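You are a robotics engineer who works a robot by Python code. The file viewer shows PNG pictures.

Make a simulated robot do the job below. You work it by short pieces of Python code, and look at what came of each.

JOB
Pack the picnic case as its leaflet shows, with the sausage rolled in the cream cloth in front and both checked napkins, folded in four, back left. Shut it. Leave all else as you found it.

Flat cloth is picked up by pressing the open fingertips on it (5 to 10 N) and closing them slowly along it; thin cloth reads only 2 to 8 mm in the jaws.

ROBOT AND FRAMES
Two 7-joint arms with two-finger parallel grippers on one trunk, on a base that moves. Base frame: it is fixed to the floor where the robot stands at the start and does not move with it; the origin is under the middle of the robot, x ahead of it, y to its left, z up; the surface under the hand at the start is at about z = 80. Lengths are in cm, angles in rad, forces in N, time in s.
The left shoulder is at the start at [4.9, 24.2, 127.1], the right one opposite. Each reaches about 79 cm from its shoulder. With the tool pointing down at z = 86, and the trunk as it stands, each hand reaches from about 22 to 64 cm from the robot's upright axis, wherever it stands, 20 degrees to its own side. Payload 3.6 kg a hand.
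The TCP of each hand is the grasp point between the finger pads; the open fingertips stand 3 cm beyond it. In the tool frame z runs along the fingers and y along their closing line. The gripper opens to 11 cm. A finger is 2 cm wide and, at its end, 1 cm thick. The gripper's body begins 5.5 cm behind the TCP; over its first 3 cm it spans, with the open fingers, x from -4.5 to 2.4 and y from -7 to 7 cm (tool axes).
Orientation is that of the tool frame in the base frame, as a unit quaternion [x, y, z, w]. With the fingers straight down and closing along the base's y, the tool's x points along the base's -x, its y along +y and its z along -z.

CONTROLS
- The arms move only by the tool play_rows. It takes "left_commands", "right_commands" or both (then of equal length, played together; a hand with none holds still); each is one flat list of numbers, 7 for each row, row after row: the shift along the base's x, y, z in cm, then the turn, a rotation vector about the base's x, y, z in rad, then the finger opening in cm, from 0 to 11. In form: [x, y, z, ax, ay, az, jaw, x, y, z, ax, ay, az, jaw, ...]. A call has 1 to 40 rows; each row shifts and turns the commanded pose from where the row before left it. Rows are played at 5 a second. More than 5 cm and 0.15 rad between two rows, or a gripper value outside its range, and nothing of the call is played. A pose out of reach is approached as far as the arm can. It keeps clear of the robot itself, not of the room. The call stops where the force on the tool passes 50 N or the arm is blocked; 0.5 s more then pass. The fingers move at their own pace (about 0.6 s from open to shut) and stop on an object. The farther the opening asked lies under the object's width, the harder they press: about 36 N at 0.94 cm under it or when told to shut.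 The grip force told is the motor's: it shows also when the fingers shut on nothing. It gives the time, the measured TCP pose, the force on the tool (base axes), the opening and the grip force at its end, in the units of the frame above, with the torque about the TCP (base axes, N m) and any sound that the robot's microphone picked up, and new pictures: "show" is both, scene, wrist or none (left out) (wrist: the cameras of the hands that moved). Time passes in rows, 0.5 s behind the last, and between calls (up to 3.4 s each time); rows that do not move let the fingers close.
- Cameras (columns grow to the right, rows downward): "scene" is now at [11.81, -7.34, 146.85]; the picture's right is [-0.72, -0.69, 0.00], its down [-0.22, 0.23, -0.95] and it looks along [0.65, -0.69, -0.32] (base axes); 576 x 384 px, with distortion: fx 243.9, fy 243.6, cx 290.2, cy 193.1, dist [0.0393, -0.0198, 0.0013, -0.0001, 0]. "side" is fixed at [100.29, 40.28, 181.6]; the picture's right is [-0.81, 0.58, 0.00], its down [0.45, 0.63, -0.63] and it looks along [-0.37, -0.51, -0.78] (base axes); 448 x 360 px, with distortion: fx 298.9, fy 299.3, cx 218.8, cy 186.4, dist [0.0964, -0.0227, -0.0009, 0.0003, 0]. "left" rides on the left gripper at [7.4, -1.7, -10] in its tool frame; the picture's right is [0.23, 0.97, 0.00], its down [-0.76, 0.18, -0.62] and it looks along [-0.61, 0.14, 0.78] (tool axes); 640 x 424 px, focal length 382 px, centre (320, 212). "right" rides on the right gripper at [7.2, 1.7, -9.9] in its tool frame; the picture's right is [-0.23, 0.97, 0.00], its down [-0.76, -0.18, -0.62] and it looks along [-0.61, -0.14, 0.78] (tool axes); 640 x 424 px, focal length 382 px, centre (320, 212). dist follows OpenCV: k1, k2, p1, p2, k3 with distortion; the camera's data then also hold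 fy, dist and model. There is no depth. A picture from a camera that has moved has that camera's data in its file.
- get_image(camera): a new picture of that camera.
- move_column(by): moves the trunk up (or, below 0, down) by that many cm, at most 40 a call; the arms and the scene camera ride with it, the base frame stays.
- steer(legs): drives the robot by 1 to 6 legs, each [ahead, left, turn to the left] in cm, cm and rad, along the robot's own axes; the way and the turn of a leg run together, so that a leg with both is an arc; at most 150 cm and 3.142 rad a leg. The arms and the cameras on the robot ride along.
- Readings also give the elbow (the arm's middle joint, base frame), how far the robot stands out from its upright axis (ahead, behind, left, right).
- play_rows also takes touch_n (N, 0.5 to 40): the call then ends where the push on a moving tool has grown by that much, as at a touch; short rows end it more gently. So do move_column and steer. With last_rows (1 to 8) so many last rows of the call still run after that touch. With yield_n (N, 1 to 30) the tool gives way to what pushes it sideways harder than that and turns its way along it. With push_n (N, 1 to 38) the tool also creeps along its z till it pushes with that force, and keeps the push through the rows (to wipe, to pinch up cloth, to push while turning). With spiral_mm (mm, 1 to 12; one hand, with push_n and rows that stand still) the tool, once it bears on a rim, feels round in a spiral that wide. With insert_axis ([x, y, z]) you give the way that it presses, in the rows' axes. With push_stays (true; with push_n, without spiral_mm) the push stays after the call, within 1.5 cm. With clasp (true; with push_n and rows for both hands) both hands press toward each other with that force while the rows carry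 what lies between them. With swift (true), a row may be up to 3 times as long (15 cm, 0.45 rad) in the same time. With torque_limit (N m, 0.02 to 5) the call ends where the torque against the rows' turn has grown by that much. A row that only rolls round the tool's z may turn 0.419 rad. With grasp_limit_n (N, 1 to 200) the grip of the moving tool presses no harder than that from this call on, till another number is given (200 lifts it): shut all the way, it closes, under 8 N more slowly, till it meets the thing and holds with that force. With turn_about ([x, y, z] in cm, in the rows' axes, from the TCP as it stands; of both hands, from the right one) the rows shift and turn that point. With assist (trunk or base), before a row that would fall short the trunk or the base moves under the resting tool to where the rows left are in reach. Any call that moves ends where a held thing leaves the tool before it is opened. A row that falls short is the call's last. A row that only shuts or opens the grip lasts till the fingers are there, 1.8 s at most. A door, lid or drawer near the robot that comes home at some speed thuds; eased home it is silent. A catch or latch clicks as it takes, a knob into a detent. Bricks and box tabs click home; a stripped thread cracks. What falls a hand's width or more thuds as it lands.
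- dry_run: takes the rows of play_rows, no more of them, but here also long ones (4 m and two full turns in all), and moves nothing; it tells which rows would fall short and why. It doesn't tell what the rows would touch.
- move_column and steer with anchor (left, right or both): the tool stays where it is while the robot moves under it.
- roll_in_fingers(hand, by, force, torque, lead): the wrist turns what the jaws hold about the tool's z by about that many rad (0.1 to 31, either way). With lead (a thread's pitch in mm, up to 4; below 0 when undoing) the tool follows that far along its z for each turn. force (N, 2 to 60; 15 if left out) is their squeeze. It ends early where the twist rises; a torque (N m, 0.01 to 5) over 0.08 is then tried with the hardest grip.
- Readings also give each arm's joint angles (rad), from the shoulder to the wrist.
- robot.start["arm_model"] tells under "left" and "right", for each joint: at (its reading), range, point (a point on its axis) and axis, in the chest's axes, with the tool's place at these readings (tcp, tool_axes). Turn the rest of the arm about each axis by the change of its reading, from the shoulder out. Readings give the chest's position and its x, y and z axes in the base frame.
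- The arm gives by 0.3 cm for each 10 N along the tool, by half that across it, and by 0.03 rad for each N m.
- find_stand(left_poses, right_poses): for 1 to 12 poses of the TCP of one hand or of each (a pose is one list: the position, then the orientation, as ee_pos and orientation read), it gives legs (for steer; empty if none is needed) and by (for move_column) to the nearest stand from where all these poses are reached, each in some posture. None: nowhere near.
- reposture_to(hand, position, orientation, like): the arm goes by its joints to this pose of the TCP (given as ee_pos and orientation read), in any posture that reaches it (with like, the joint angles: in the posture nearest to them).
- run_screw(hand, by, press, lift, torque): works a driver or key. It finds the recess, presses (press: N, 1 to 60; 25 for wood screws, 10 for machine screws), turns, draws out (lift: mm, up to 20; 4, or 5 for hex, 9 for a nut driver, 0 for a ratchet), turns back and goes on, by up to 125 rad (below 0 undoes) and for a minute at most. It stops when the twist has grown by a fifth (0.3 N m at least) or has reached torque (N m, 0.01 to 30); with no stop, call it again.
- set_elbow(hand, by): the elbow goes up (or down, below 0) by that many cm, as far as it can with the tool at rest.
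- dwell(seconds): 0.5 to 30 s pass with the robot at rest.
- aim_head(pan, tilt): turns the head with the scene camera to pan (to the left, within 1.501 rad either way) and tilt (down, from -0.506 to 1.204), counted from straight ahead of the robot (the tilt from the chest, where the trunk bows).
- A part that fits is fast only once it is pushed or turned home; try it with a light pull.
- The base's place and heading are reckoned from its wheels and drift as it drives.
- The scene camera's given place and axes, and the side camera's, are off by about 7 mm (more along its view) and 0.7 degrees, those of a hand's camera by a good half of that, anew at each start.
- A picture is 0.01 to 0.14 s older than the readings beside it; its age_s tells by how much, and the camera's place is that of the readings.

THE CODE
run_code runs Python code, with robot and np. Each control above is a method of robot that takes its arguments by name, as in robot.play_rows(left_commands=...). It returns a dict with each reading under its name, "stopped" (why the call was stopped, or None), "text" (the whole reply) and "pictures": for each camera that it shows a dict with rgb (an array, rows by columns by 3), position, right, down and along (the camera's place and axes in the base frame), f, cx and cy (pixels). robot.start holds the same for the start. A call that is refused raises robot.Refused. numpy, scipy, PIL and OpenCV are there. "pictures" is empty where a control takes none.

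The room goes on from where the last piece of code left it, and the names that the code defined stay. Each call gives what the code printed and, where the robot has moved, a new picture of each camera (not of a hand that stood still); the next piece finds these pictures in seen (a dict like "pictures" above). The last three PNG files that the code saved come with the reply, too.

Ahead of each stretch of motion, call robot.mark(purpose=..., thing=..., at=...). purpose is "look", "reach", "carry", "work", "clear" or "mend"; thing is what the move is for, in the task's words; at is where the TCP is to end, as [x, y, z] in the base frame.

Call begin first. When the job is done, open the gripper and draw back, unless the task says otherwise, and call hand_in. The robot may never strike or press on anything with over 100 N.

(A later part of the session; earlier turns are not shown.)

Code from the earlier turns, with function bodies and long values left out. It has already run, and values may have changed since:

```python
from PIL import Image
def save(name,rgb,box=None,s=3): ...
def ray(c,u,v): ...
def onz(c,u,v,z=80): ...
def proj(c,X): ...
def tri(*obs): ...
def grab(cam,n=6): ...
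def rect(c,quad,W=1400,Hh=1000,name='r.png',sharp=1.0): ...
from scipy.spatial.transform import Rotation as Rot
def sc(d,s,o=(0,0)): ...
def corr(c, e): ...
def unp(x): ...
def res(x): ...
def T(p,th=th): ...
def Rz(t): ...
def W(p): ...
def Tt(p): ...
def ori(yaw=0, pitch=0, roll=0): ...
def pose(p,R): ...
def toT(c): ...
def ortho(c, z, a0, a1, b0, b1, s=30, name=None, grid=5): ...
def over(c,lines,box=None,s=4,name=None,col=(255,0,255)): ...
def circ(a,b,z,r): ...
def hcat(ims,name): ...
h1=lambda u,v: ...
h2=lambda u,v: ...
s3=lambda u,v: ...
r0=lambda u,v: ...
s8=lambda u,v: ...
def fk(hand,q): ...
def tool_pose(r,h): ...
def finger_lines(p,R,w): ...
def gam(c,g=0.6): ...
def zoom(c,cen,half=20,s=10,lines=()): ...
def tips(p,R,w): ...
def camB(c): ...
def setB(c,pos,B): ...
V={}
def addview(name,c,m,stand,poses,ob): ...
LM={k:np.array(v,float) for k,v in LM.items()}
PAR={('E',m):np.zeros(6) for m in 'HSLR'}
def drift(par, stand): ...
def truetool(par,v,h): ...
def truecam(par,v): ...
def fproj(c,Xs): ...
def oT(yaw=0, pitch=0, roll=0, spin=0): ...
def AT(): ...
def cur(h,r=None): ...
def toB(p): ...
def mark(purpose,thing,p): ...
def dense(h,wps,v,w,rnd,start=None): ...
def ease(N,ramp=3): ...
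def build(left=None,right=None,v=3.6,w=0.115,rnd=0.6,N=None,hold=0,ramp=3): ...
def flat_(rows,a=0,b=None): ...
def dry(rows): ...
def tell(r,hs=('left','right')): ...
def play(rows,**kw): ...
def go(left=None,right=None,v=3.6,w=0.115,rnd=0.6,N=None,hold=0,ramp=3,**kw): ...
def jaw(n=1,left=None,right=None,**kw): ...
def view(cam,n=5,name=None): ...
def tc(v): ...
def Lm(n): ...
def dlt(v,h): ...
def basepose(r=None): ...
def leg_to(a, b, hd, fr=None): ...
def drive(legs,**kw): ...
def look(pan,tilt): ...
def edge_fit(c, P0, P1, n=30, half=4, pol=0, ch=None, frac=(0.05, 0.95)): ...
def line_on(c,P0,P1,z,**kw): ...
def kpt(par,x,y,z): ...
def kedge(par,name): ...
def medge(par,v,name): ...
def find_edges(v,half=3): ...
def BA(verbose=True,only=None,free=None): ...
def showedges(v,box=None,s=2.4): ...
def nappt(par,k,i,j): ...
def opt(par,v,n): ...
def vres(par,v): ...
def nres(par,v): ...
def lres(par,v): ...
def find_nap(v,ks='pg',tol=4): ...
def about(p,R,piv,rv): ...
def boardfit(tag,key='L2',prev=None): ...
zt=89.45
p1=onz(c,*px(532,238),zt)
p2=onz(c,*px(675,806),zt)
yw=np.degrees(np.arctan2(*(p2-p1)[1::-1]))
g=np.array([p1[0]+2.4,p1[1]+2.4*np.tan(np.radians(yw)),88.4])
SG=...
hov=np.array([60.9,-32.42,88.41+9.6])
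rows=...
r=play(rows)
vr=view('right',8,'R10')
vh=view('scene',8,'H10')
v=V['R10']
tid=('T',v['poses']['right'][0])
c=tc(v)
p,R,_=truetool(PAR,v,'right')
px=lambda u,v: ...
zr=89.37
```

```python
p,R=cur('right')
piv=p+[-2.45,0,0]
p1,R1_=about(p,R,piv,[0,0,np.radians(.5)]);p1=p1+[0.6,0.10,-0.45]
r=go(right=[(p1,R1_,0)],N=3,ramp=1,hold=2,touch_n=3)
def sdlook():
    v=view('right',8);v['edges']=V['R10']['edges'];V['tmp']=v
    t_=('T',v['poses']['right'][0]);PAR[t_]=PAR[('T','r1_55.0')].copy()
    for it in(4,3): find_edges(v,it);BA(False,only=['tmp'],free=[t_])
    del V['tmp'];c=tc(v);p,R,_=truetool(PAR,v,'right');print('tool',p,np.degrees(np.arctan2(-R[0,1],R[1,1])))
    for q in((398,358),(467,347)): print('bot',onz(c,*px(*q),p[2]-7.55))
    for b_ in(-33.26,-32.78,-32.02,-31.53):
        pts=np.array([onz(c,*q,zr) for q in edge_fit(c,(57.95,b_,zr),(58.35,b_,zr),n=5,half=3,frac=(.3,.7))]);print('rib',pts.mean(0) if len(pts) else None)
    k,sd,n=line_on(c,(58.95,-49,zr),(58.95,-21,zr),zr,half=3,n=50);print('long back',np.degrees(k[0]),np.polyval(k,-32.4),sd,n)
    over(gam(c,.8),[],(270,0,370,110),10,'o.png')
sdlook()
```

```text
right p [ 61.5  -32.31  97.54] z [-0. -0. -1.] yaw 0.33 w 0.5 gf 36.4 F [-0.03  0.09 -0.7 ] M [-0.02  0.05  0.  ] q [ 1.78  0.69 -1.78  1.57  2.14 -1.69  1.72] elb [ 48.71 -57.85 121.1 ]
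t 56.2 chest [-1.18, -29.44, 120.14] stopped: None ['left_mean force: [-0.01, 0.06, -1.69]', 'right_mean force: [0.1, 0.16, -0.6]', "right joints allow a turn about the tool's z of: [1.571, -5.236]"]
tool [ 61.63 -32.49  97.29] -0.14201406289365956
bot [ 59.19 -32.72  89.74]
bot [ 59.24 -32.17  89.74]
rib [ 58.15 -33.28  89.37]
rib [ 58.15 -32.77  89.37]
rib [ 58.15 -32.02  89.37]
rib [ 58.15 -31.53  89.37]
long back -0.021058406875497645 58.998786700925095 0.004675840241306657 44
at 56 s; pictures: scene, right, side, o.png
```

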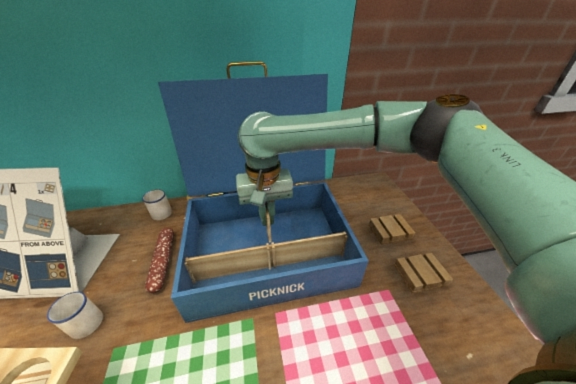

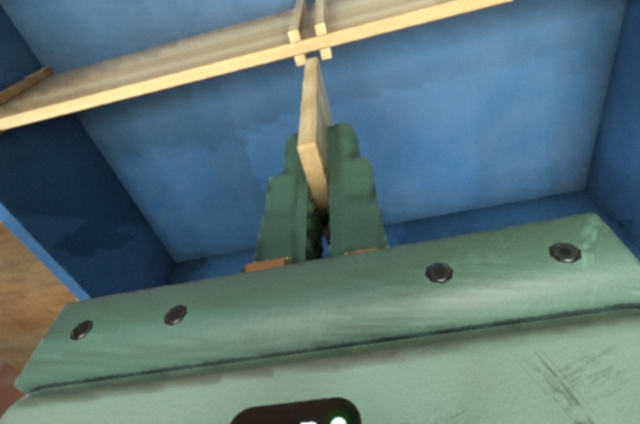

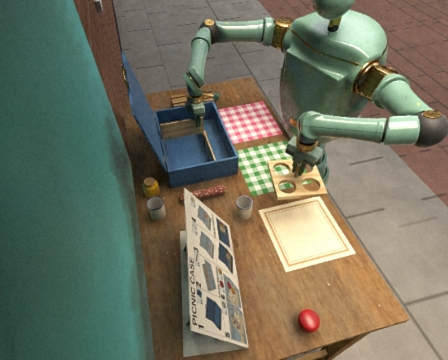

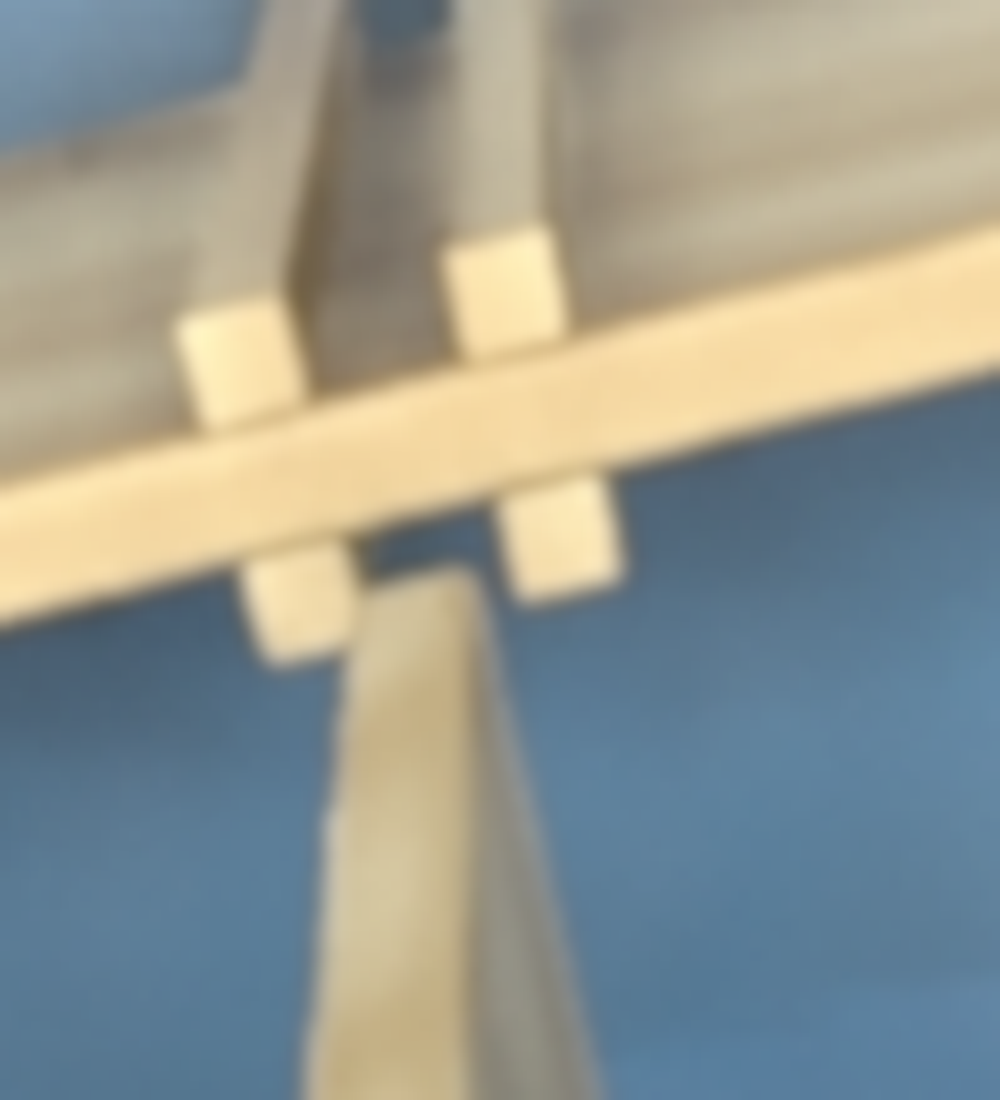

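```python
p,R=cur('right')
r=go(right=[(p+[-0.04,0.06,-0.1],R,0),(p+[-0.04,0.06,-2.0],R,0)],v=.22,rnd=0,ramp=1,touch_n=3.5)
```

```text
right p [ 61.44 -32.22  96.99] z [-0. -0. -1.] yaw 0.33 w 0.5 gf 36.0 F [ 0.09  0.03 -0.5 ] M [-0.01  0.05  0.  ] q [ 1.77  0.68 -1.78  1.57  2.13 -1.68  1.72] elb [ 48.78 -57.83 120.79]
t 57.8 chest [-1.19, -29.44, 120.13] stopped: stopped in row 5 (right hand): the force on the tool changed by as much as was asked; the commanded pose now lies on the row's line, as far along as the tool got ["right joints allow a turn about the tool's z of: [1.571, -5.236]", "stopped in row 5 (right hand): the force on the tool changed by as much as was asked; the commanded pose now lies on the row's line, as far along as the tool got"]
at 58 s; pictures: scene, right, side
```

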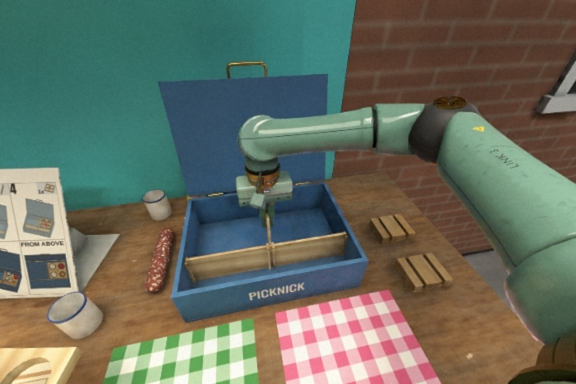

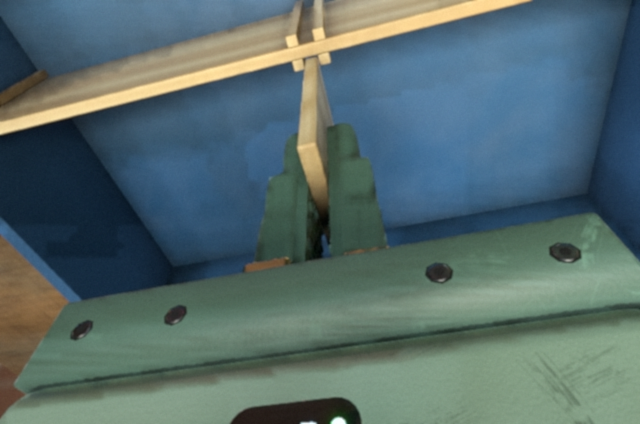

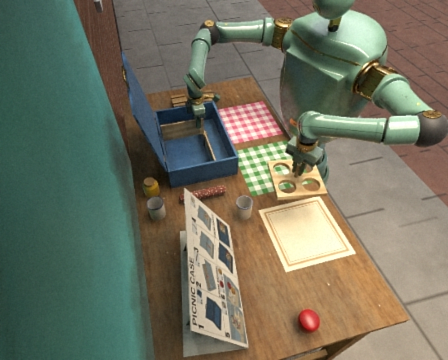

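```python
sdlook()
vs=view('side',12);vh=view('scene',8)
c=tc(vs);p,R=cur('right');p=p+PAR[('T','r1_55.0')][:3]
Bn=np.array([[59.15,-32.4,p[2]+1],[77.85,-32.45,p[2]+1],[77.85,-32.45,p[2]-7.55],[59.15,-32.4,p[2]-7.55],[59.15,-32.4,p[2]+1]])
hcat([over(gam(c,.5),[Bn,[Lm('gBl')],[Lm('gBr')]],(150,110,215,160),14),over(gam(c,.5),[],(150,110,215,160),14)],'p.png')
print(Lm('gBl'),Lm('gBr'),kpt(PAR,13.7,0,89))
for k in('H3','H4'):
    c=tc(V[k]);hcat([over(gam(V['H3']['c'],.6),[],(250,188,276,222),20),over(gam(V['R0']['c'],.6),[],(245,212,275,258),15)],'q.png')
```

```text
tool [ 61.57 -32.39  96.73] -0.14867321236206335
bot [ 59.15 -32.62  89.18]
bot [ 59.2  -32.08  89.18]
rib [ 58.15 -33.27  89.37]
rib [ 58.15 -32.77  89.37]
rib [ 58.15 -32.03  89.37]
rib [ 58.15 -31.53  89.37]
long back -0.03046389025205879 58.99889283923385 0.004471036088290207 44
[ 77.47 -31.78  89.  ] [ 77.49 -33.02  89.  ] [ 77.74 -32.44  89.  ]
at 58 s; pictures: o.png, p.png, q.png
```

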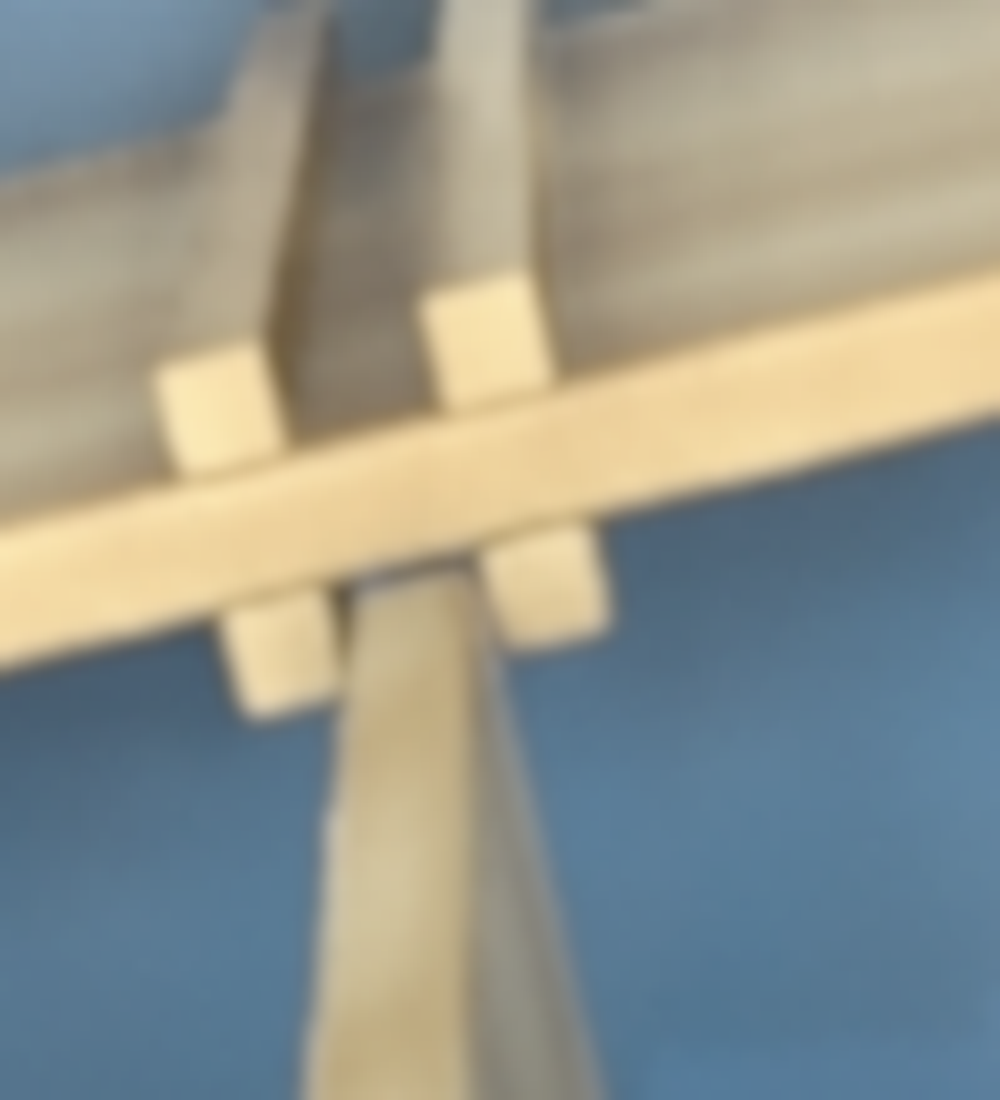

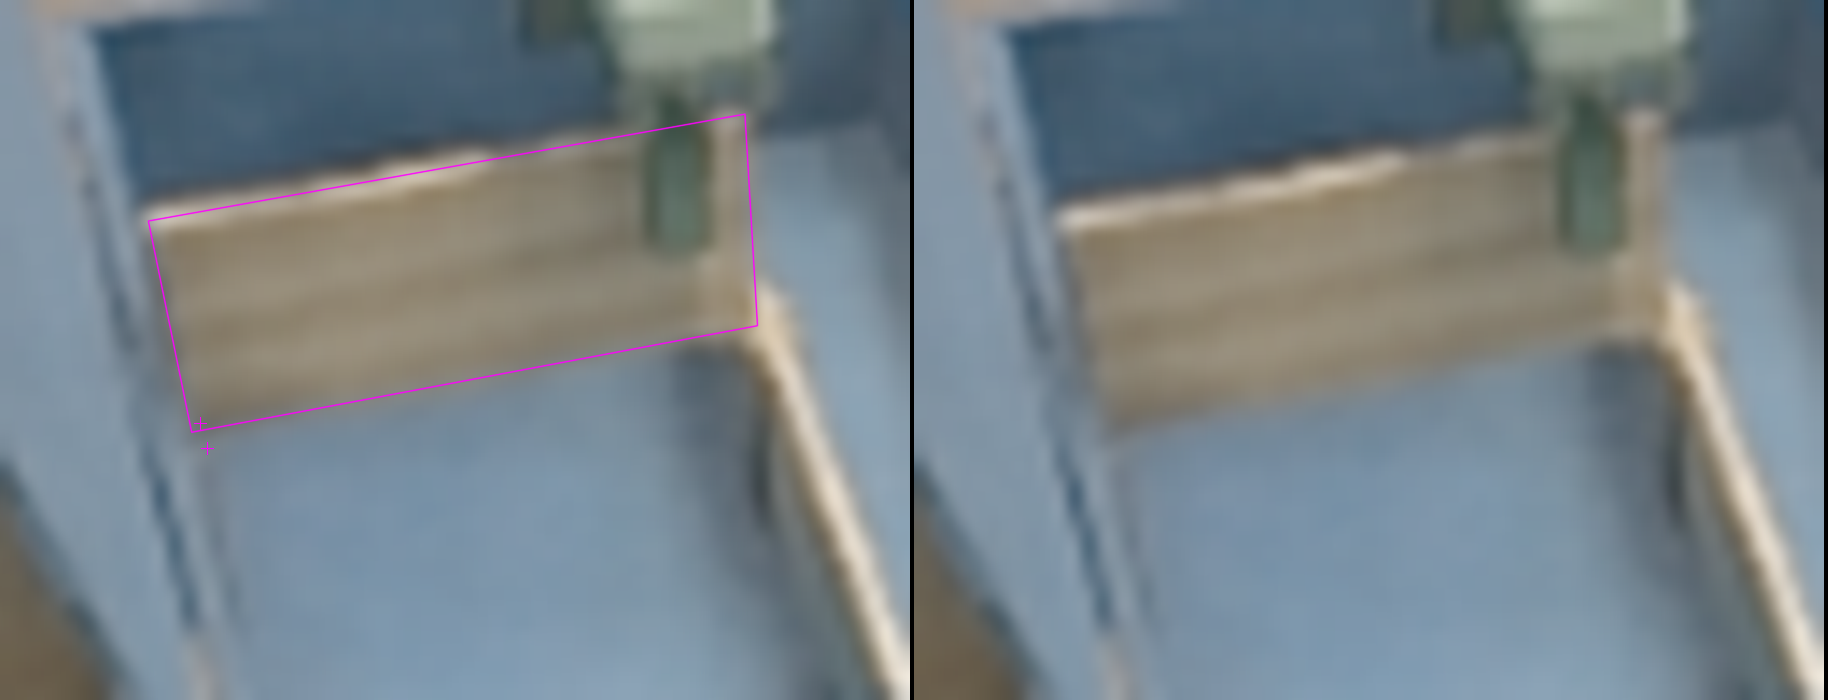

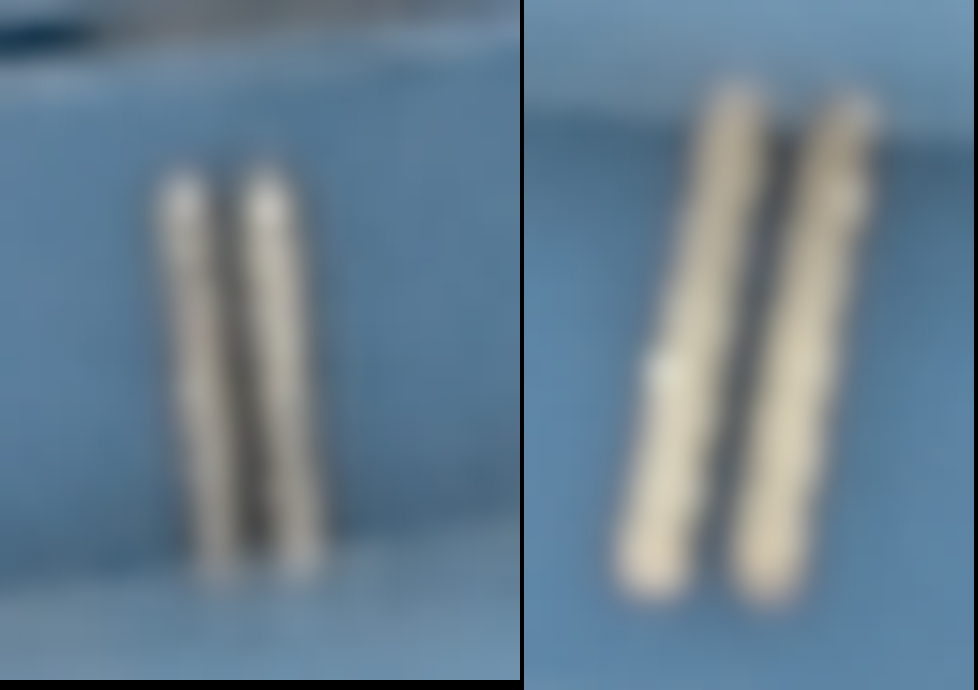

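```python
p,R=cur('right')
r=go(right=[(p+[0,-0.03,-0.2],R,0)],N=2,ramp=1,hold=3)
```

```text
right p [ 61.39 -32.27  96.81] z [-0. -0. -1.] yaw 0.33 w 0.5 gf 35.8 F [ 0.06  0.13 -0.5 ] M [-0.02  0.05  0.01] q [ 1.76  0.69 -1.78  1.57  2.12 -1.68  1.72] elb [ 48.75 -57.82 120.7 ]
t 58.9 chest [-1.18, -29.45, 120.14] stopped: None ['left_mean force: [-0.01, 0.1, -1.78]', 'right_mean force: [0.2, 0.16, -0.56]', "right joints allow a turn about the tool's z of: [1.571, -5.236]"]
at 59 s; pictures: scene, side
```

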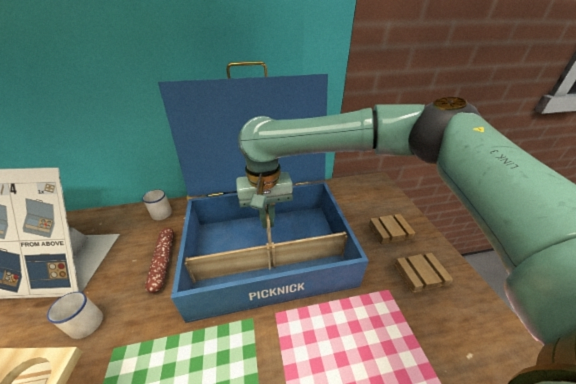

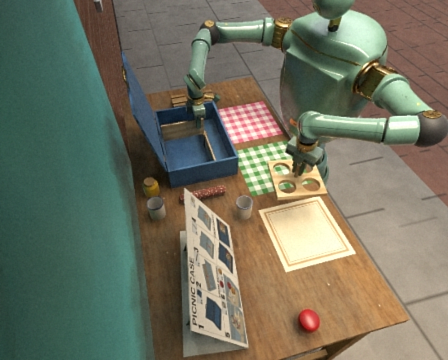

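```python
p,R=cur('right')
r=go(right=[(p+[0.02,0.0,-2.0],R,0)],v=.25,ramp=1,touch_n=5)
sdlook()
```

```text
right p [ 61.42 -32.27  94.76] z [-0. -0. -1.] yaw 0.33 w 0.5 gf 36.4 F [ 0.06  0.13 -0.6 ] M [-0.01  0.04  0.01] q [ 1.72  0.68 -1.78  1.56  2.08 -1.64  1.7 ] elb [ 48.83 -57.7  119.6 ]
t 61.1 chest [-1.18, -29.44, 120.14] stopped: None ["right joints allow a turn about the tool's z of: [1.396, -4.887]"]
tool [ 61.4  -32.59  94.5 ] -0.4591991826249499
bot [ 58.97 -32.78  86.95]
bot [ 59.02 -32.23  86.95]
rib [ 58.15 -33.36  89.37]
rib [ 58.15 -32.87  89.37]
rib [ 58.15 -32.11  89.37]
rib [ 58.15 -31.63  89.37]
long back 0.3736145750589637 58.854972912745986 0.004348484386476525 27
at 61 s; pictures: scene, right, side, o.png
```

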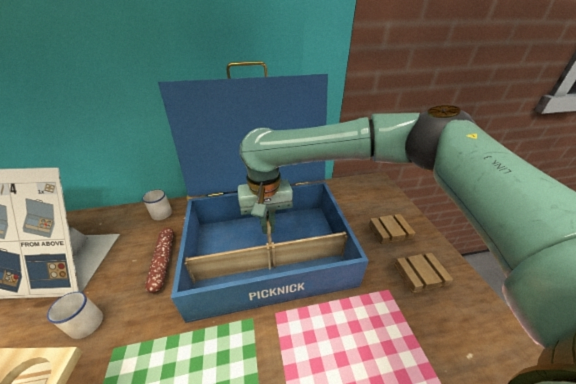

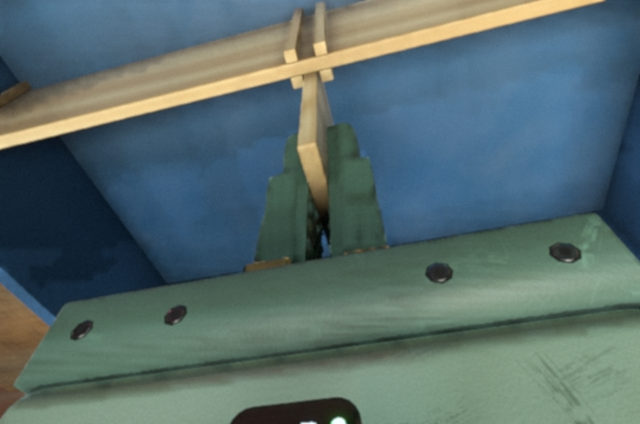

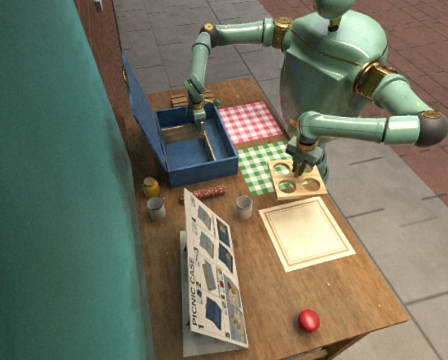

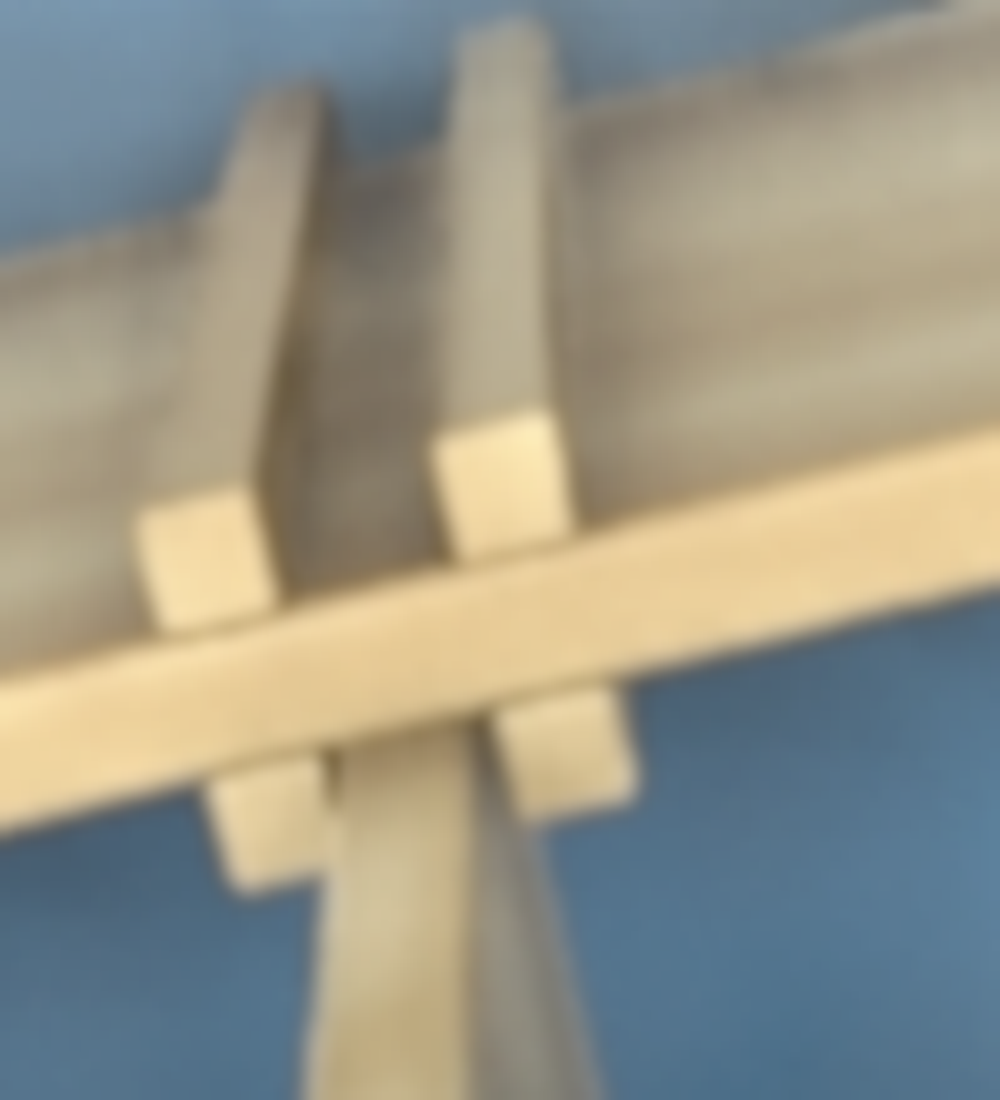

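```python
p,R=cur('right')
r=go(right=[(p+[0.02,0.0,-6.7],R,0)],v=.45,ramp=1.5,touch_n=7)
```

```text
right p [ 61.46 -32.25  88.52] z [-0. -0. -1.] yaw 0.33 w 0.5 gf 35.9 F [0.28 0.42 0.7 ] M [0.03 0.02 0.  ] q [ 1.59  0.65 -1.78  1.49  1.94 -1.52  1.64] elb [ 48.74 -56.88 116.11]
t 65.2 chest [-1.2, -29.43, 120.14] stopped: stopped in row 16 (right hand): the force on the tool changed by as much as was asked; the commanded pose now lies on the row's line, as far along as the tool got ["right joints allow a turn about the tool's z of: [1.396, -4.712]", "stopped in row 16 (right hand): the force on the tool changed by as much as was asked; the commanded pose now lies on the row's line, as far along as the tool got"]
at 65 s; pictures: scene, right, side
```

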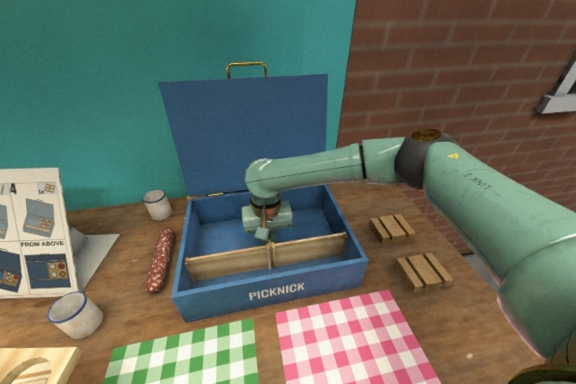

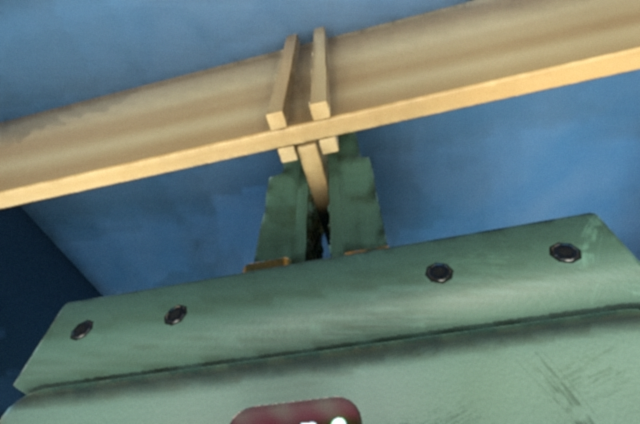

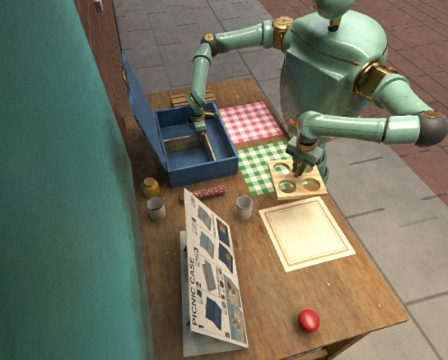

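```python
def boxpts(x,y,z,d=.7):
    g=[np.linspace(a,b,max(2,int((b-a)/d)+1)) for a,b in(x,y,z)];G=np.stack(np.meshgrid(*g,indexing='ij'),-1).reshape(-1,3)
    m=np.zeros(len(G),bool)
    for k,(a,b) in enumerate((x,y,z)): m|=(G[:,k]==a)|(G[:,k]==b)
    return G[m]
def sph(c,r,n=150):
    i=np.arange(n)+.5;ph=np.arccos(1-2*i/n);t=np.pi*(1+5**.5)*i;return np.array(c)+r*np.stack([np.cos(t)*np.sin(ph),np.sin(t)*np.sin(ph),np.cos(ph)],1)
def handpts(w,h='left'):
    P_={'fin':np.vstack([boxpts((-1,1),(w/2,w/2+1),(0.5,3)),boxpts((-1,1),(w/2,w/2+1.6),(-7,.5))])}
    P_['fin']=np.vstack([P_['fin'],P_['fin']*[1,-1,1]])
    P_['body']=np.vstack([boxpts((-2.4,2.4),(-6.1,6.1),(-11,-5.5)),boxpts((-4.5,-2.4),(-2.8,2.8),(-10,-5.5))])
    P_['cam']=sph((8.3,-1.9 if h=='left' else 1.9,-11.1),2.7)
    P_['wrist']=np.vstack([sph((0,0,-13.5),4.2),sph((0,0,-19),5.3)])
    return P_
def sdbox(Xp,c,hs,R=None):
    q=(Xp-np.array(c));q=q if R is None else q@R;q=np.abs(q)-np.array(hs)
    return np.linalg.norm(np.maximum(q,0),axis=1)+np.minimum(q.max(1),0)
lidR=Rot.from_rotvec([0,np.radians(13.8),0]).as_matrix()
def obstacles(Xp):
    o={'lid':sdbox(Xp,np.array([79.05,-32.42,90.9])+lidR@[.5,0,15],(.5,20.5,15),lidR),'wall':94.4-Xp[:,0],'table':Xp[:,2]-79.97,
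       'case':np.min([sdbox(Xp,(64.05,-12.4,85.35),(15,.5,5.35)),sdbox(Xp,(64.05,-52.4,85.35),(15,.5,5.35)),sdbox(Xp,(49.55,-32.4,85.35),(.5,20.5,5.35)),sdbox(Xp,(78.55,-32.4,85.35),(.5,20.5,5.35))],0),
       'div':np.min([sdbox(Xp,(58.68,-32.4,85.1),(.3,19.4,4.3)),sdbox(Xp,(68.5,-32.4,85.1),(9.4,.3,4.3))],0)}
    a,b,c_=Lm('lBR'),Lm('lBL'),Lm('lTR');e1=(b-a)/np.linalg.norm(b-a);e2=c_-a;e2-=e1*(e2@e1);L2=np.linalg.norm(e2);e2/=L2
    o['leaf']=sdbox(Xp,a+(b-a)/2+e2*L2/2,(np.linalg.norm(b-a)/2,L2/2,.4),np.stack([e1,e2,np.cross(e1,e2)],1))
    return o
def clear(p,R,w,h='left'):
    best=(99,)
    for k,Xp in handpts(w,h).items():
        for n,d in obstacles(R.apply(Xp)+p).items():
            if d.min()<best[0]: best=(round(float(d.min()),1),k,n)
    return best
print(Lm('jar'),Lm('cup2'),Lm('lidTL'))
for spin in(0,180):
  for pit in(20,25,30,35,45):
    s=''
    for yw in(-15,-30,-45,-60,-75,-90):
        R=oT(yw,pit,0,spin);p=np.array([87.2,-12.1,86.3]);cl=clear(p,R,7.2);wv=p-19*R.apply([0,0,1])
        need=wv[0]-np.sqrt(59.5**2-(119.9-wv[2])**2)
        s+='%4d: %4.1f %s/%s a>%.0f |'%(yw,cl[0],cl[1][:3],cl[2][:3],need)
    print(spin,pit,s)
```

```text
[ 87.17 -12.08  87.29] [86.62 -0.38 87.63] [ 86.16 -12.13 120.2 ]
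0 20  -15: -0.5 bod/lid a>24 | -30: -0.5 bod/lid a>24 | -45: -0.5 bod/lid a>25 | -60: -0.5 bod/lid a>27 | -75: -0.5 bod/lid a>28 | -90:  0.3 bod/lid a>30 |
0 25  -15: -0.5 bod/lid a>22 | -30: -0.5 bod/lid a>23 | -45: -0.5 bod/lid a>24 | -60: -0.5 bod/lid a>26 | -75: -0.2 bod/lid a>28 | -90:  0.6 bod/lid a>30 |
0 30  -15: -0.5 bod/lid a>21 | -30: -0.5 bod/lid a>22 | -45: -0.5 bod/lid a>24 | -60: -0.5 bod/lid a>25 | -75:  0.0 bod/lid a>28 | -90:  0.8 bod/lid a>30 |
0 35  -15: -0.5 bod/lid a>20 | -30: -0.5 bod/lid a>21 | -45: -0.5 bod/lid a>23 | -60: -0.4 bod/lid a>25 | -75:  0.3 bod/lid a>28 | -90:  1.1 bod/wal a>30 |
0 45  -15: -0.5 bod/lid a>18 | -30: -0.5 bod/lid a>20 | -45: -0.5 bod/lid a>22 | -60: -0.3 bod/lid a>25 | -75:  0.5 bod/lid a>28 | -90:  1.1 bod/wal a>31 |
180 20  -15: -0.5 bod/lid a>24 | -30: -0.5 bod/lid a>24 | -45: -0.5 bod/lid a>25 | -60: -0.5 bod/lid a>27 | -75: -0.5 bod/lid a>28 | -90:  0.3 bod/lid a>30 |
180 25  -15: -0.5 bod/lid a>22 | -30: -0.5 bod/lid a>23 | -45: -0.5 bod/lid a>24 | -60: -0.5 bod/lid a>26 | -75: -0.2 bod/lid a>28 | -90:  0.6 bod/lid a>30 |
180 30  -15: -0.5 bod/lid a>21 | -30: -0.5 bod/lid a>22 | -45: -0.5 bod/lid a>24 | -60: -0.5 bod/lid a>25 | -75:  0.0 bod/lid a>28 | -90:  0.8 bod/lid a>30 |
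180 35  -15: -0.5 bod/lid a>20 | -30: -0.5 bod/lid a>21 | -45: -0.5 bod/lid a>23 | -60: -0.4 bod/lid a>25 | -75:  0.3 bod/lid a>28 | -90:  1.1 bod/wal a>30 |
180 45  -15: -0.5 bod/lid a>18 | -30: -0.5 bod/lid a>20 | -45: -0.5 bod/lid a>22 | -60: -0.3 bod/lid a>25 | -75:  0.5 bod/lid a>28 | -90:  1.1 bod/wal a>31 |
at 65 s; pictures: none, as the robot has not moved
```

```python
HOLE={'FL':(64.1,-37.9),'BL':(72.9,-37.9),'FR':(64.1,-46.7),'BR':(72.9,-46.7)}
def clear2(p,R,w,skip=(),h='left'):
    best=(99,'','')
    for k,Xp in handpts(w,h).items():
        Y=R.apply(Xp)+p;o=obstacles(Y)
        for n,(a,b) in HOLE.items():
            if n in skip: continue
            q=np.stack([np.hypot(Y[:,0]-a,Y[:,1]-b)-3.1,Y[:,2]-88.5],1);o[n]=np.linalg.norm(np.maximum(q,0),axis=1)+np.minimum(q.max(1),0)
        q=np.stack([np.hypot(Y[:,0]-68.5,Y[:,1]+42.3)-.8,Y[:,2]-88.8],1);o['post']=np.linalg.norm(np.maximum(q,0),axis=1)+np.minimum(q.max(1),0)
        for n,d in o.items():
            if d.min()<best[0]: best=(round(float(d.min()),1),k,n)
    return best
for spin in(0,180):
  for pit in(30,35,40,45,50):
    s=''
    for yw in(-55,-65,-75,-85):
        R=oT(yw,pit,0,spin);p=np.array([87.2,-12.1,84.6])-2.0*R.apply([0,0,1]);cl=clear(p,R,7.0);wv=p-19*R.apply([0,0,1])
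        s+='%4d: %4.1f %s/%s a>%.1f |'%(yw,cl[0],cl[1][:3],cl[2][:3],wv[0]-np.sqrt(59.5**2-(119.9-wv[2])**2))
    s+=' PLACE '
    for yw in(0,-20,-45,-70,-90):
        R=oT(yw,pit,0,spin);p=np.array([*HOLE['FR'],84.6+.83])-2.0*R.apply([0,0,1]);cl=clear2(p,R,6.3,('FR',))
        s+='%d: %4.1f %s/%s|'%(yw,cl[0],cl[1][:3],cl[2][:3])
    print(spin,pit,s)
c=tc(V['H1']);a=over(gam(c,.7),[circ(87.17,-12.08,87.29,2),circ(87.17,-12.08,85,2.8),circ(87.17,-12.08,80,2.8)],(385,200,420,238),20)
c=tc(V['S0']);b=over(gam(c,.7),[circ(87.17,-12.08,87.29,2),circ(87.17,-12.08,85,2.8),circ(87.17,-12.08,80,2.8)],(135,170,170,205),20)
hcat([a,b],'o.png')
```

```text
0 30  -55: -0.5 bod/lid a>24.2 | -65: -0.2 bod/lid a>25.8 | -75:  0.3 bod/lid a>27.5 | -85:  1.1 bod/lid a>29.3 | PLACE 0: -0.4 cam/cas|-20: -0.3 cam/cas|-45: -0.2 fin/div|-70: -0.3 fin/div|-90:  0.4 fin/div|
0 35  -55: -0.4 bod/lid a>23.6 | -65: -0.0 bod/lid a>25.4 | -75:  0.6 bod/lid a>27.4 | -85:  1.3 bod/wal a>29.5 | PLACE 0: -0.5 cam/cas|-20: -0.4 cam/cas|-45: -0.3 fin/div|-70: -0.2 cam/div|-90: -0.3 cam/div|
0 40  -55: -0.3 bod/lid a>23.1 | -65:  0.1 bod/lid a>25.2 | -75:  1.1 bod/lid a>27.4 | -85:  1.4 bod/wal a>29.7 | PLACE 0: -0.5 cam/cas|-20: -0.4 cam/cas|-45: -0.4 cam/cas|-70: -0.3 fin/div|-90: -0.3 cam/div|
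0 45  -55: -0.3 bod/lid a>22.8 | -65:  0.5 bod/lid a>25.0 | -75:  1.7 bod/lid a>27.5 | -85:  1.4 bod/wal a>30.0 | PLACE 0: -0.5 cam/cas|-20: -0.5 cam/cas|-45: -0.5 cam/cas|-70: -0.3 fin/div|-90: -0.4 fin/pos|
0 50  -55: -0.2 bod/lid a>22.6 | -65:  1.1 bod/lid a>25.0 | -75:  2.3 bod/lid a>27.7 | -85:  1.5 bod/wal a>30.4 | PLACE 0: -0.5 cam/cas|-20: -0.5 cam/cas|-45: -0.5 fin/FL|-70: -0.3 fin/div|-90: -0.4 fin/pos|
180 30  -55: -0.5 bod/lid a>24.2 | -65: -0.2 bod/lid a>25.8 | -75:  0.3 bod/lid a>27.5 | -85:  1.1 bod/lid a>29.3 | PLACE 0:  0.0 bod/cas|-20:  0.2 fin/div|-45: -0.2 fin/div|-70: -0.3 fin/div|-90:  0.4 fin/div|
180 35  -55: -0.4 bod/lid a>23.6 | -65: -0.0 bod/lid a>25.4 | -75:  0.6 bod/lid a>27.4 | -85:  1.3 bod/wal a>29.5 | PLACE 0: -0.2 bod/cas|-20: -0.1 fin/div|-45: -0.3 fin/div|-70: -0.2 bod/div|-90:  0.3 fin/pos|
180 40  -55: -0.3 bod/lid a>23.1 | -65:  0.1 bod/lid a>25.2 | -75:  1.1 bod/lid a>27.4 | -85:  1.4 bod/wal a>29.7 | PLACE 0: -0.2 bod/cas|-20: -0.2 fin/div|-45: -0.3 fin/div|-70: -0.3 fin/div|-90: -0.2 bod/FL|
180 45  -55: -0.3 bod/lid a>22.8 | -65:  0.5 bod/lid a>25.0 | -75:  1.7 bod/lid a>27.5 | -85:  1.4 bod/wal a>30.0 | PLACE 0: -0.2 bod/cas|-20: -0.2 bod/div|-45: -0.3 fin/FL|-70: -0.9 bod/FL|-90: -0.9 bod/FL|
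180 50  -55: -0.2 bod/lid a>22.6 | -65:  1.1 bod/lid a>25.0 | -75:  2.3 bod/lid a>27.7 | -85:  1.5 bod/wal a>30.4 | PLACE 0: -0.2 bod/cas|-20: -0.3 fin/div|-45: -0.5 fin/FL|-70: -1.7 bod/FL|-90: -1.7 bod/FL|
at 65 s; pictures: o.png
```

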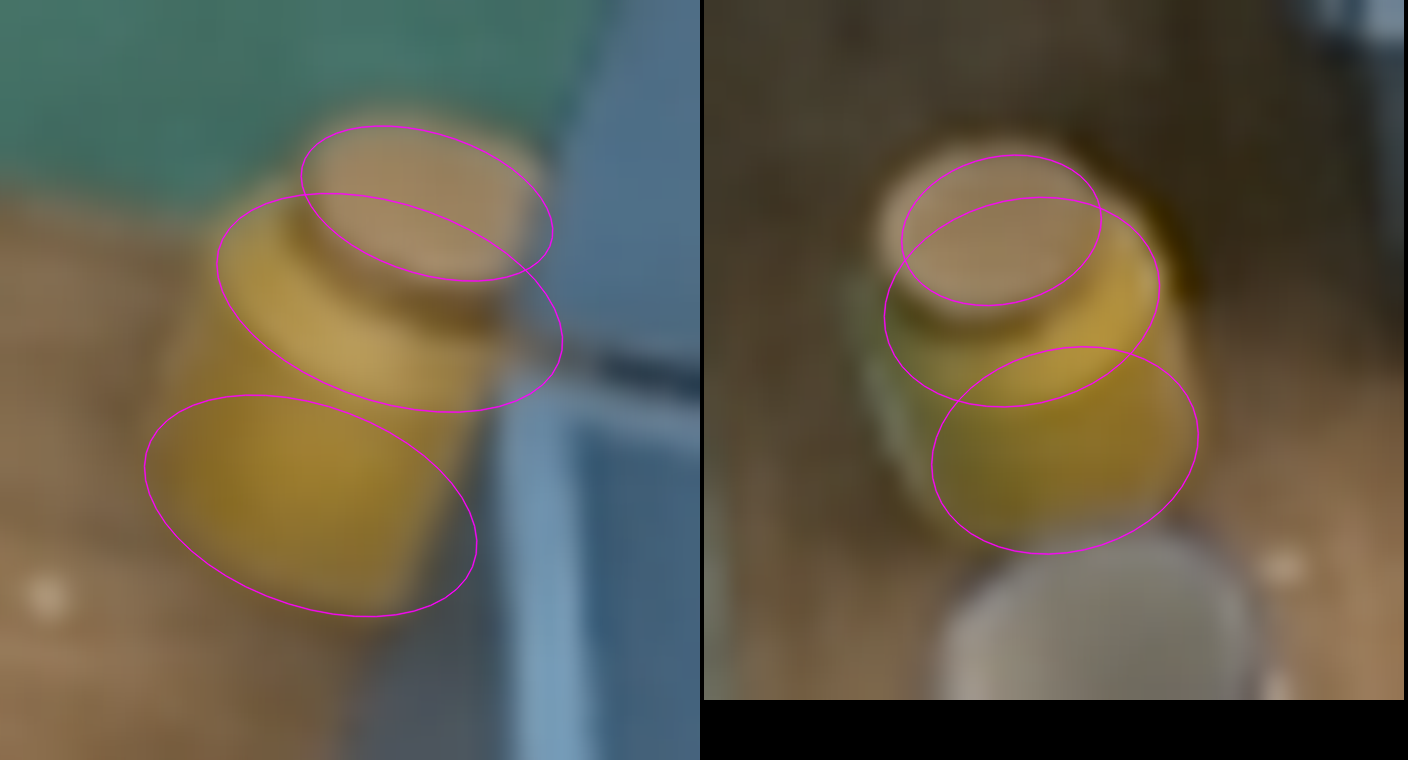

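```python
p,R=cur('right')
mark("clear","short divider",(34,-40,106))
r=jaw(right=2.4)
rows=build(right=[(p+[0,0,8],R,2.4),((52,-34,102),oT(5),3),((34,-40,106),oT(19),6)],rnd=1.0)
dry(rows);r=play(rows)
vs=view('side',8);vh=view('scene',8,'H11')
hcat([over(gam(vs['c'],.7),[],(250,60,400,230),5),over(gam(vh['c'],.8),[],(170,170,370,320),5)],'o.png')
print(basepose())
```

```text
right p [ 61.43 -32.3   88.5 ] z [-0. -0. -1.] yaw 0.33 w 2.41 gf 0.0 F [0.03 0.22 0.  ] M [-0.03 -0.    0.  ] q [ 1.59  0.65 -1.78  1.49  1.94 -1.52  1.64] elb [ 48.74 -56.88 116.11]
t 65.8 chest [-1.18, -29.45, 120.14] stopped: None ['left_mean force: [0.19, 0.07, -1.66]', 'right_mean force: [0.14, 0.05, 0.39]', "right joints allow a turn about the tool's z of: [1.396, -4.712]"]
dry(13): right hand would fall short: row 11, 12, 13 (row 11: joint 4 at its end (1 is at the shoulder); short by 2.6 cm and 0.035 rad; the last pose is in reach with the trunk moved by -15.0 cm; with assist the robot looks for a place from which the rows are in reach)
right p [ 39.34 -38.15 104.83] z [ 0.  0. -1.] yaw 14.85 w 5.54 gf 0.0 F [ 0.15  0.16 -0.1 ] M [-0.04  0.02  0.  ] q [ 2.07  0.98 -1.78  2.51  2.31 -1.76  2.13] elb [ 44.15 -66.59 126.41]
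t 68.5 chest [-1.16, -29.43, 120.13] stopped: None ['right hand out of reach, approached as far as the arm can: row 11 (row 11: joint 4 at its end (1 is at the shoulder); short by 2.6 cm and 0.035 rad)', "right joints allow a turn about the tool's z of: [1.222, -5.76]"]
(np.float64(3.7081305467618053), np.float64(-29.63769002151792), np.float64(19.725126592132376))
at 68 s; pictures: scene, right, side, o.png
```

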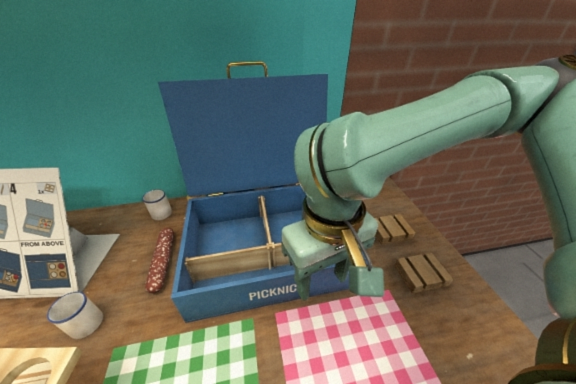

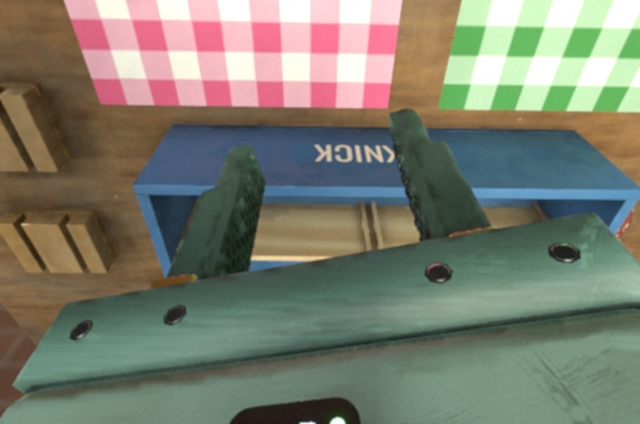

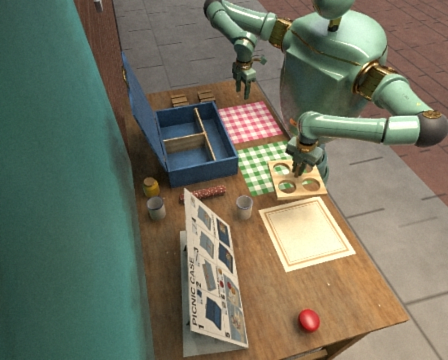

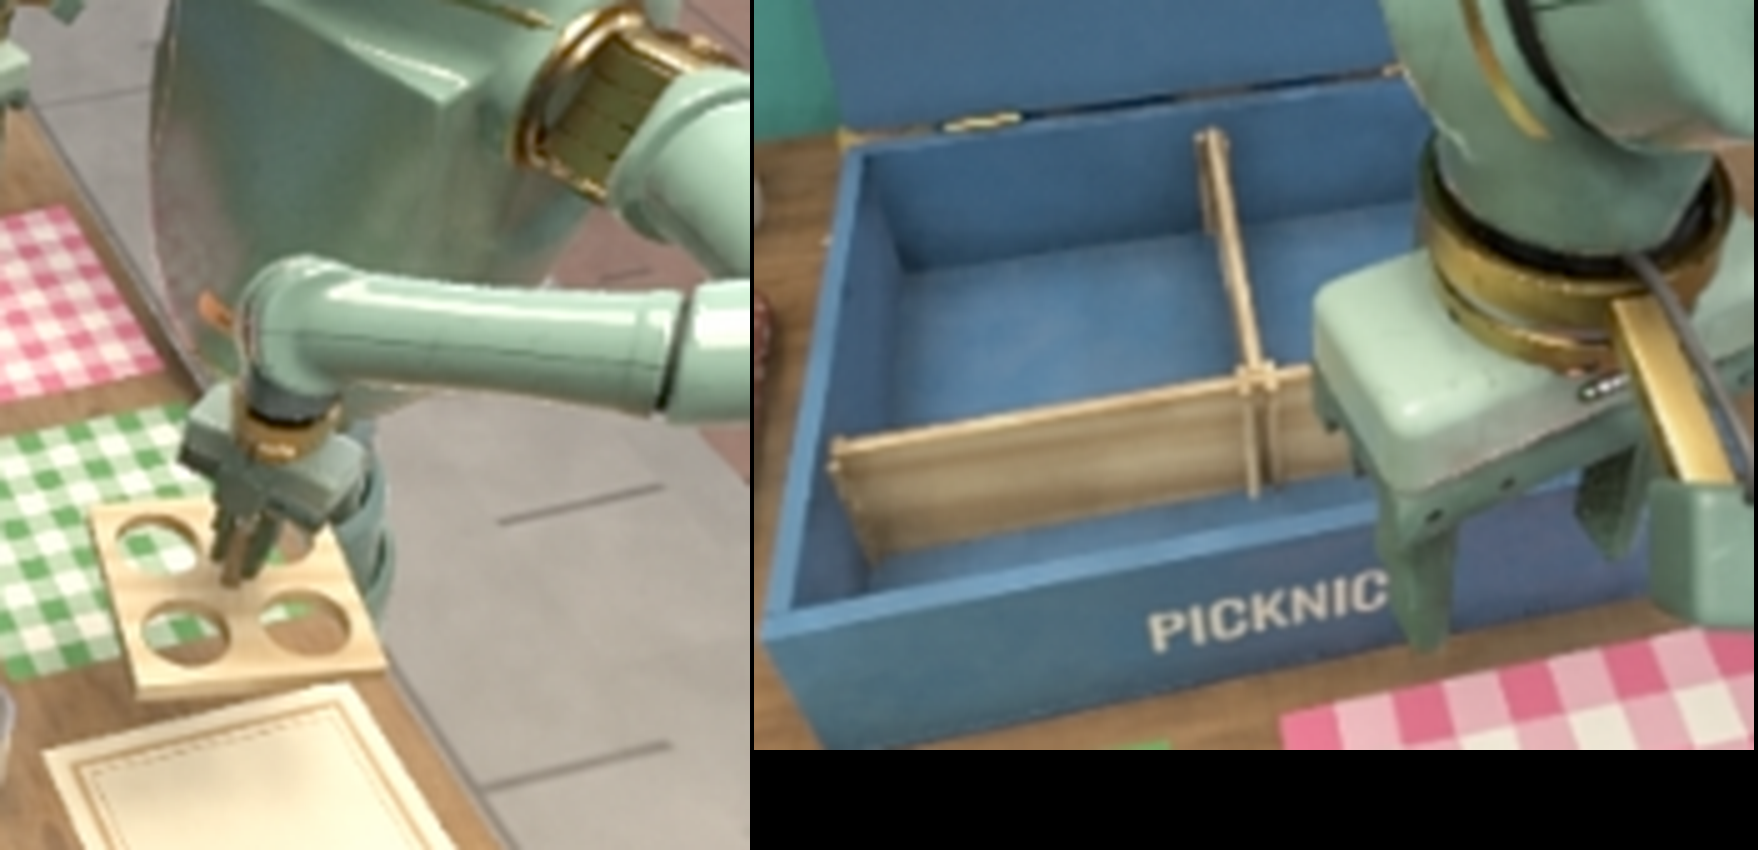

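```python
def dry(rows,show=True):
    n=len(next(iter(rows.values())))
    if n>40:
        rr={}
        for h,R_ in rows.items():
            k=int(np.ceil(n/40));o=[]
            for i in range(0,n,k):
                B=R_[i:i+k];rot=Rot.identity()
                for x in B: rot=Rot.from_rotvec(x[3:6])*rot
                o.append(np.r_[B[:,:3].sum(0),rot.as_rotvec(),B[-1,6]])
            rr[h]=np.array(o)
        rows=rr
    r=robot.dry_run(**flat_(rows))
    if show: print('dry(%d):'%n,r['text'][:700])
    return r['text'].startswith('every row is in reach')
def sgo(left=None,right=None,v=3.6,w=0.115,rnd=0.6,N=None,hold=0,ramp=3,**kw):
    rows=build(left,right,v,w,rnd,N,hold,ramp)
    assert dry(rows),'not in reach'
    return play(rows,**kw)
lg=leg_to(4.8,-15,-57);print(lg)
mark("carry","cup tray",(68.5,-42.3,87.5))
r=drive([lg])
look(0.55,0.66)
v=view('scene',6,'H12');c=tc(v)
over(c,[[Lm(n)] for n in LM if ('X',n) in PAR and n[0] in 'cgpkj'],None,2.6,'o.png')
```

```text
[-3.93, 15.34, -1.3391]
left p [ 49.04 -34.97 100.95] z [ 0. -0. -1.] yaw -41.36 w 1.55 gf 36.0 F [-0.03 -0.22 -1.5 ] M [ 0.04  0.   -0.01] q [ 2.1   1.01 -2.03  2.14 -1.95  1.62 -2.28] elb [ 59.63  -8.61 125.8 ]
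right p [  4.84 -51.22 104.81] z [ 0.  0. -1.] yaw -61.57 w 5.54 gf 0.1 F [ 0.09  0.03 -0.1 ] M [0.   0.02 0.01] q [ 2.07  0.98 -1.78  2.51  2.31 -1.76  2.13] elb [-21.63 -62.58 126.4 ]
t 72.1 chest [0.98, -20.7, 120.12] stopped: None []
base [  4.63 -14.4  -57.05] [47.0, 32.0, 56.0, 55.0]
at 74 s; pictures: scene, right, left, side, o.png
```

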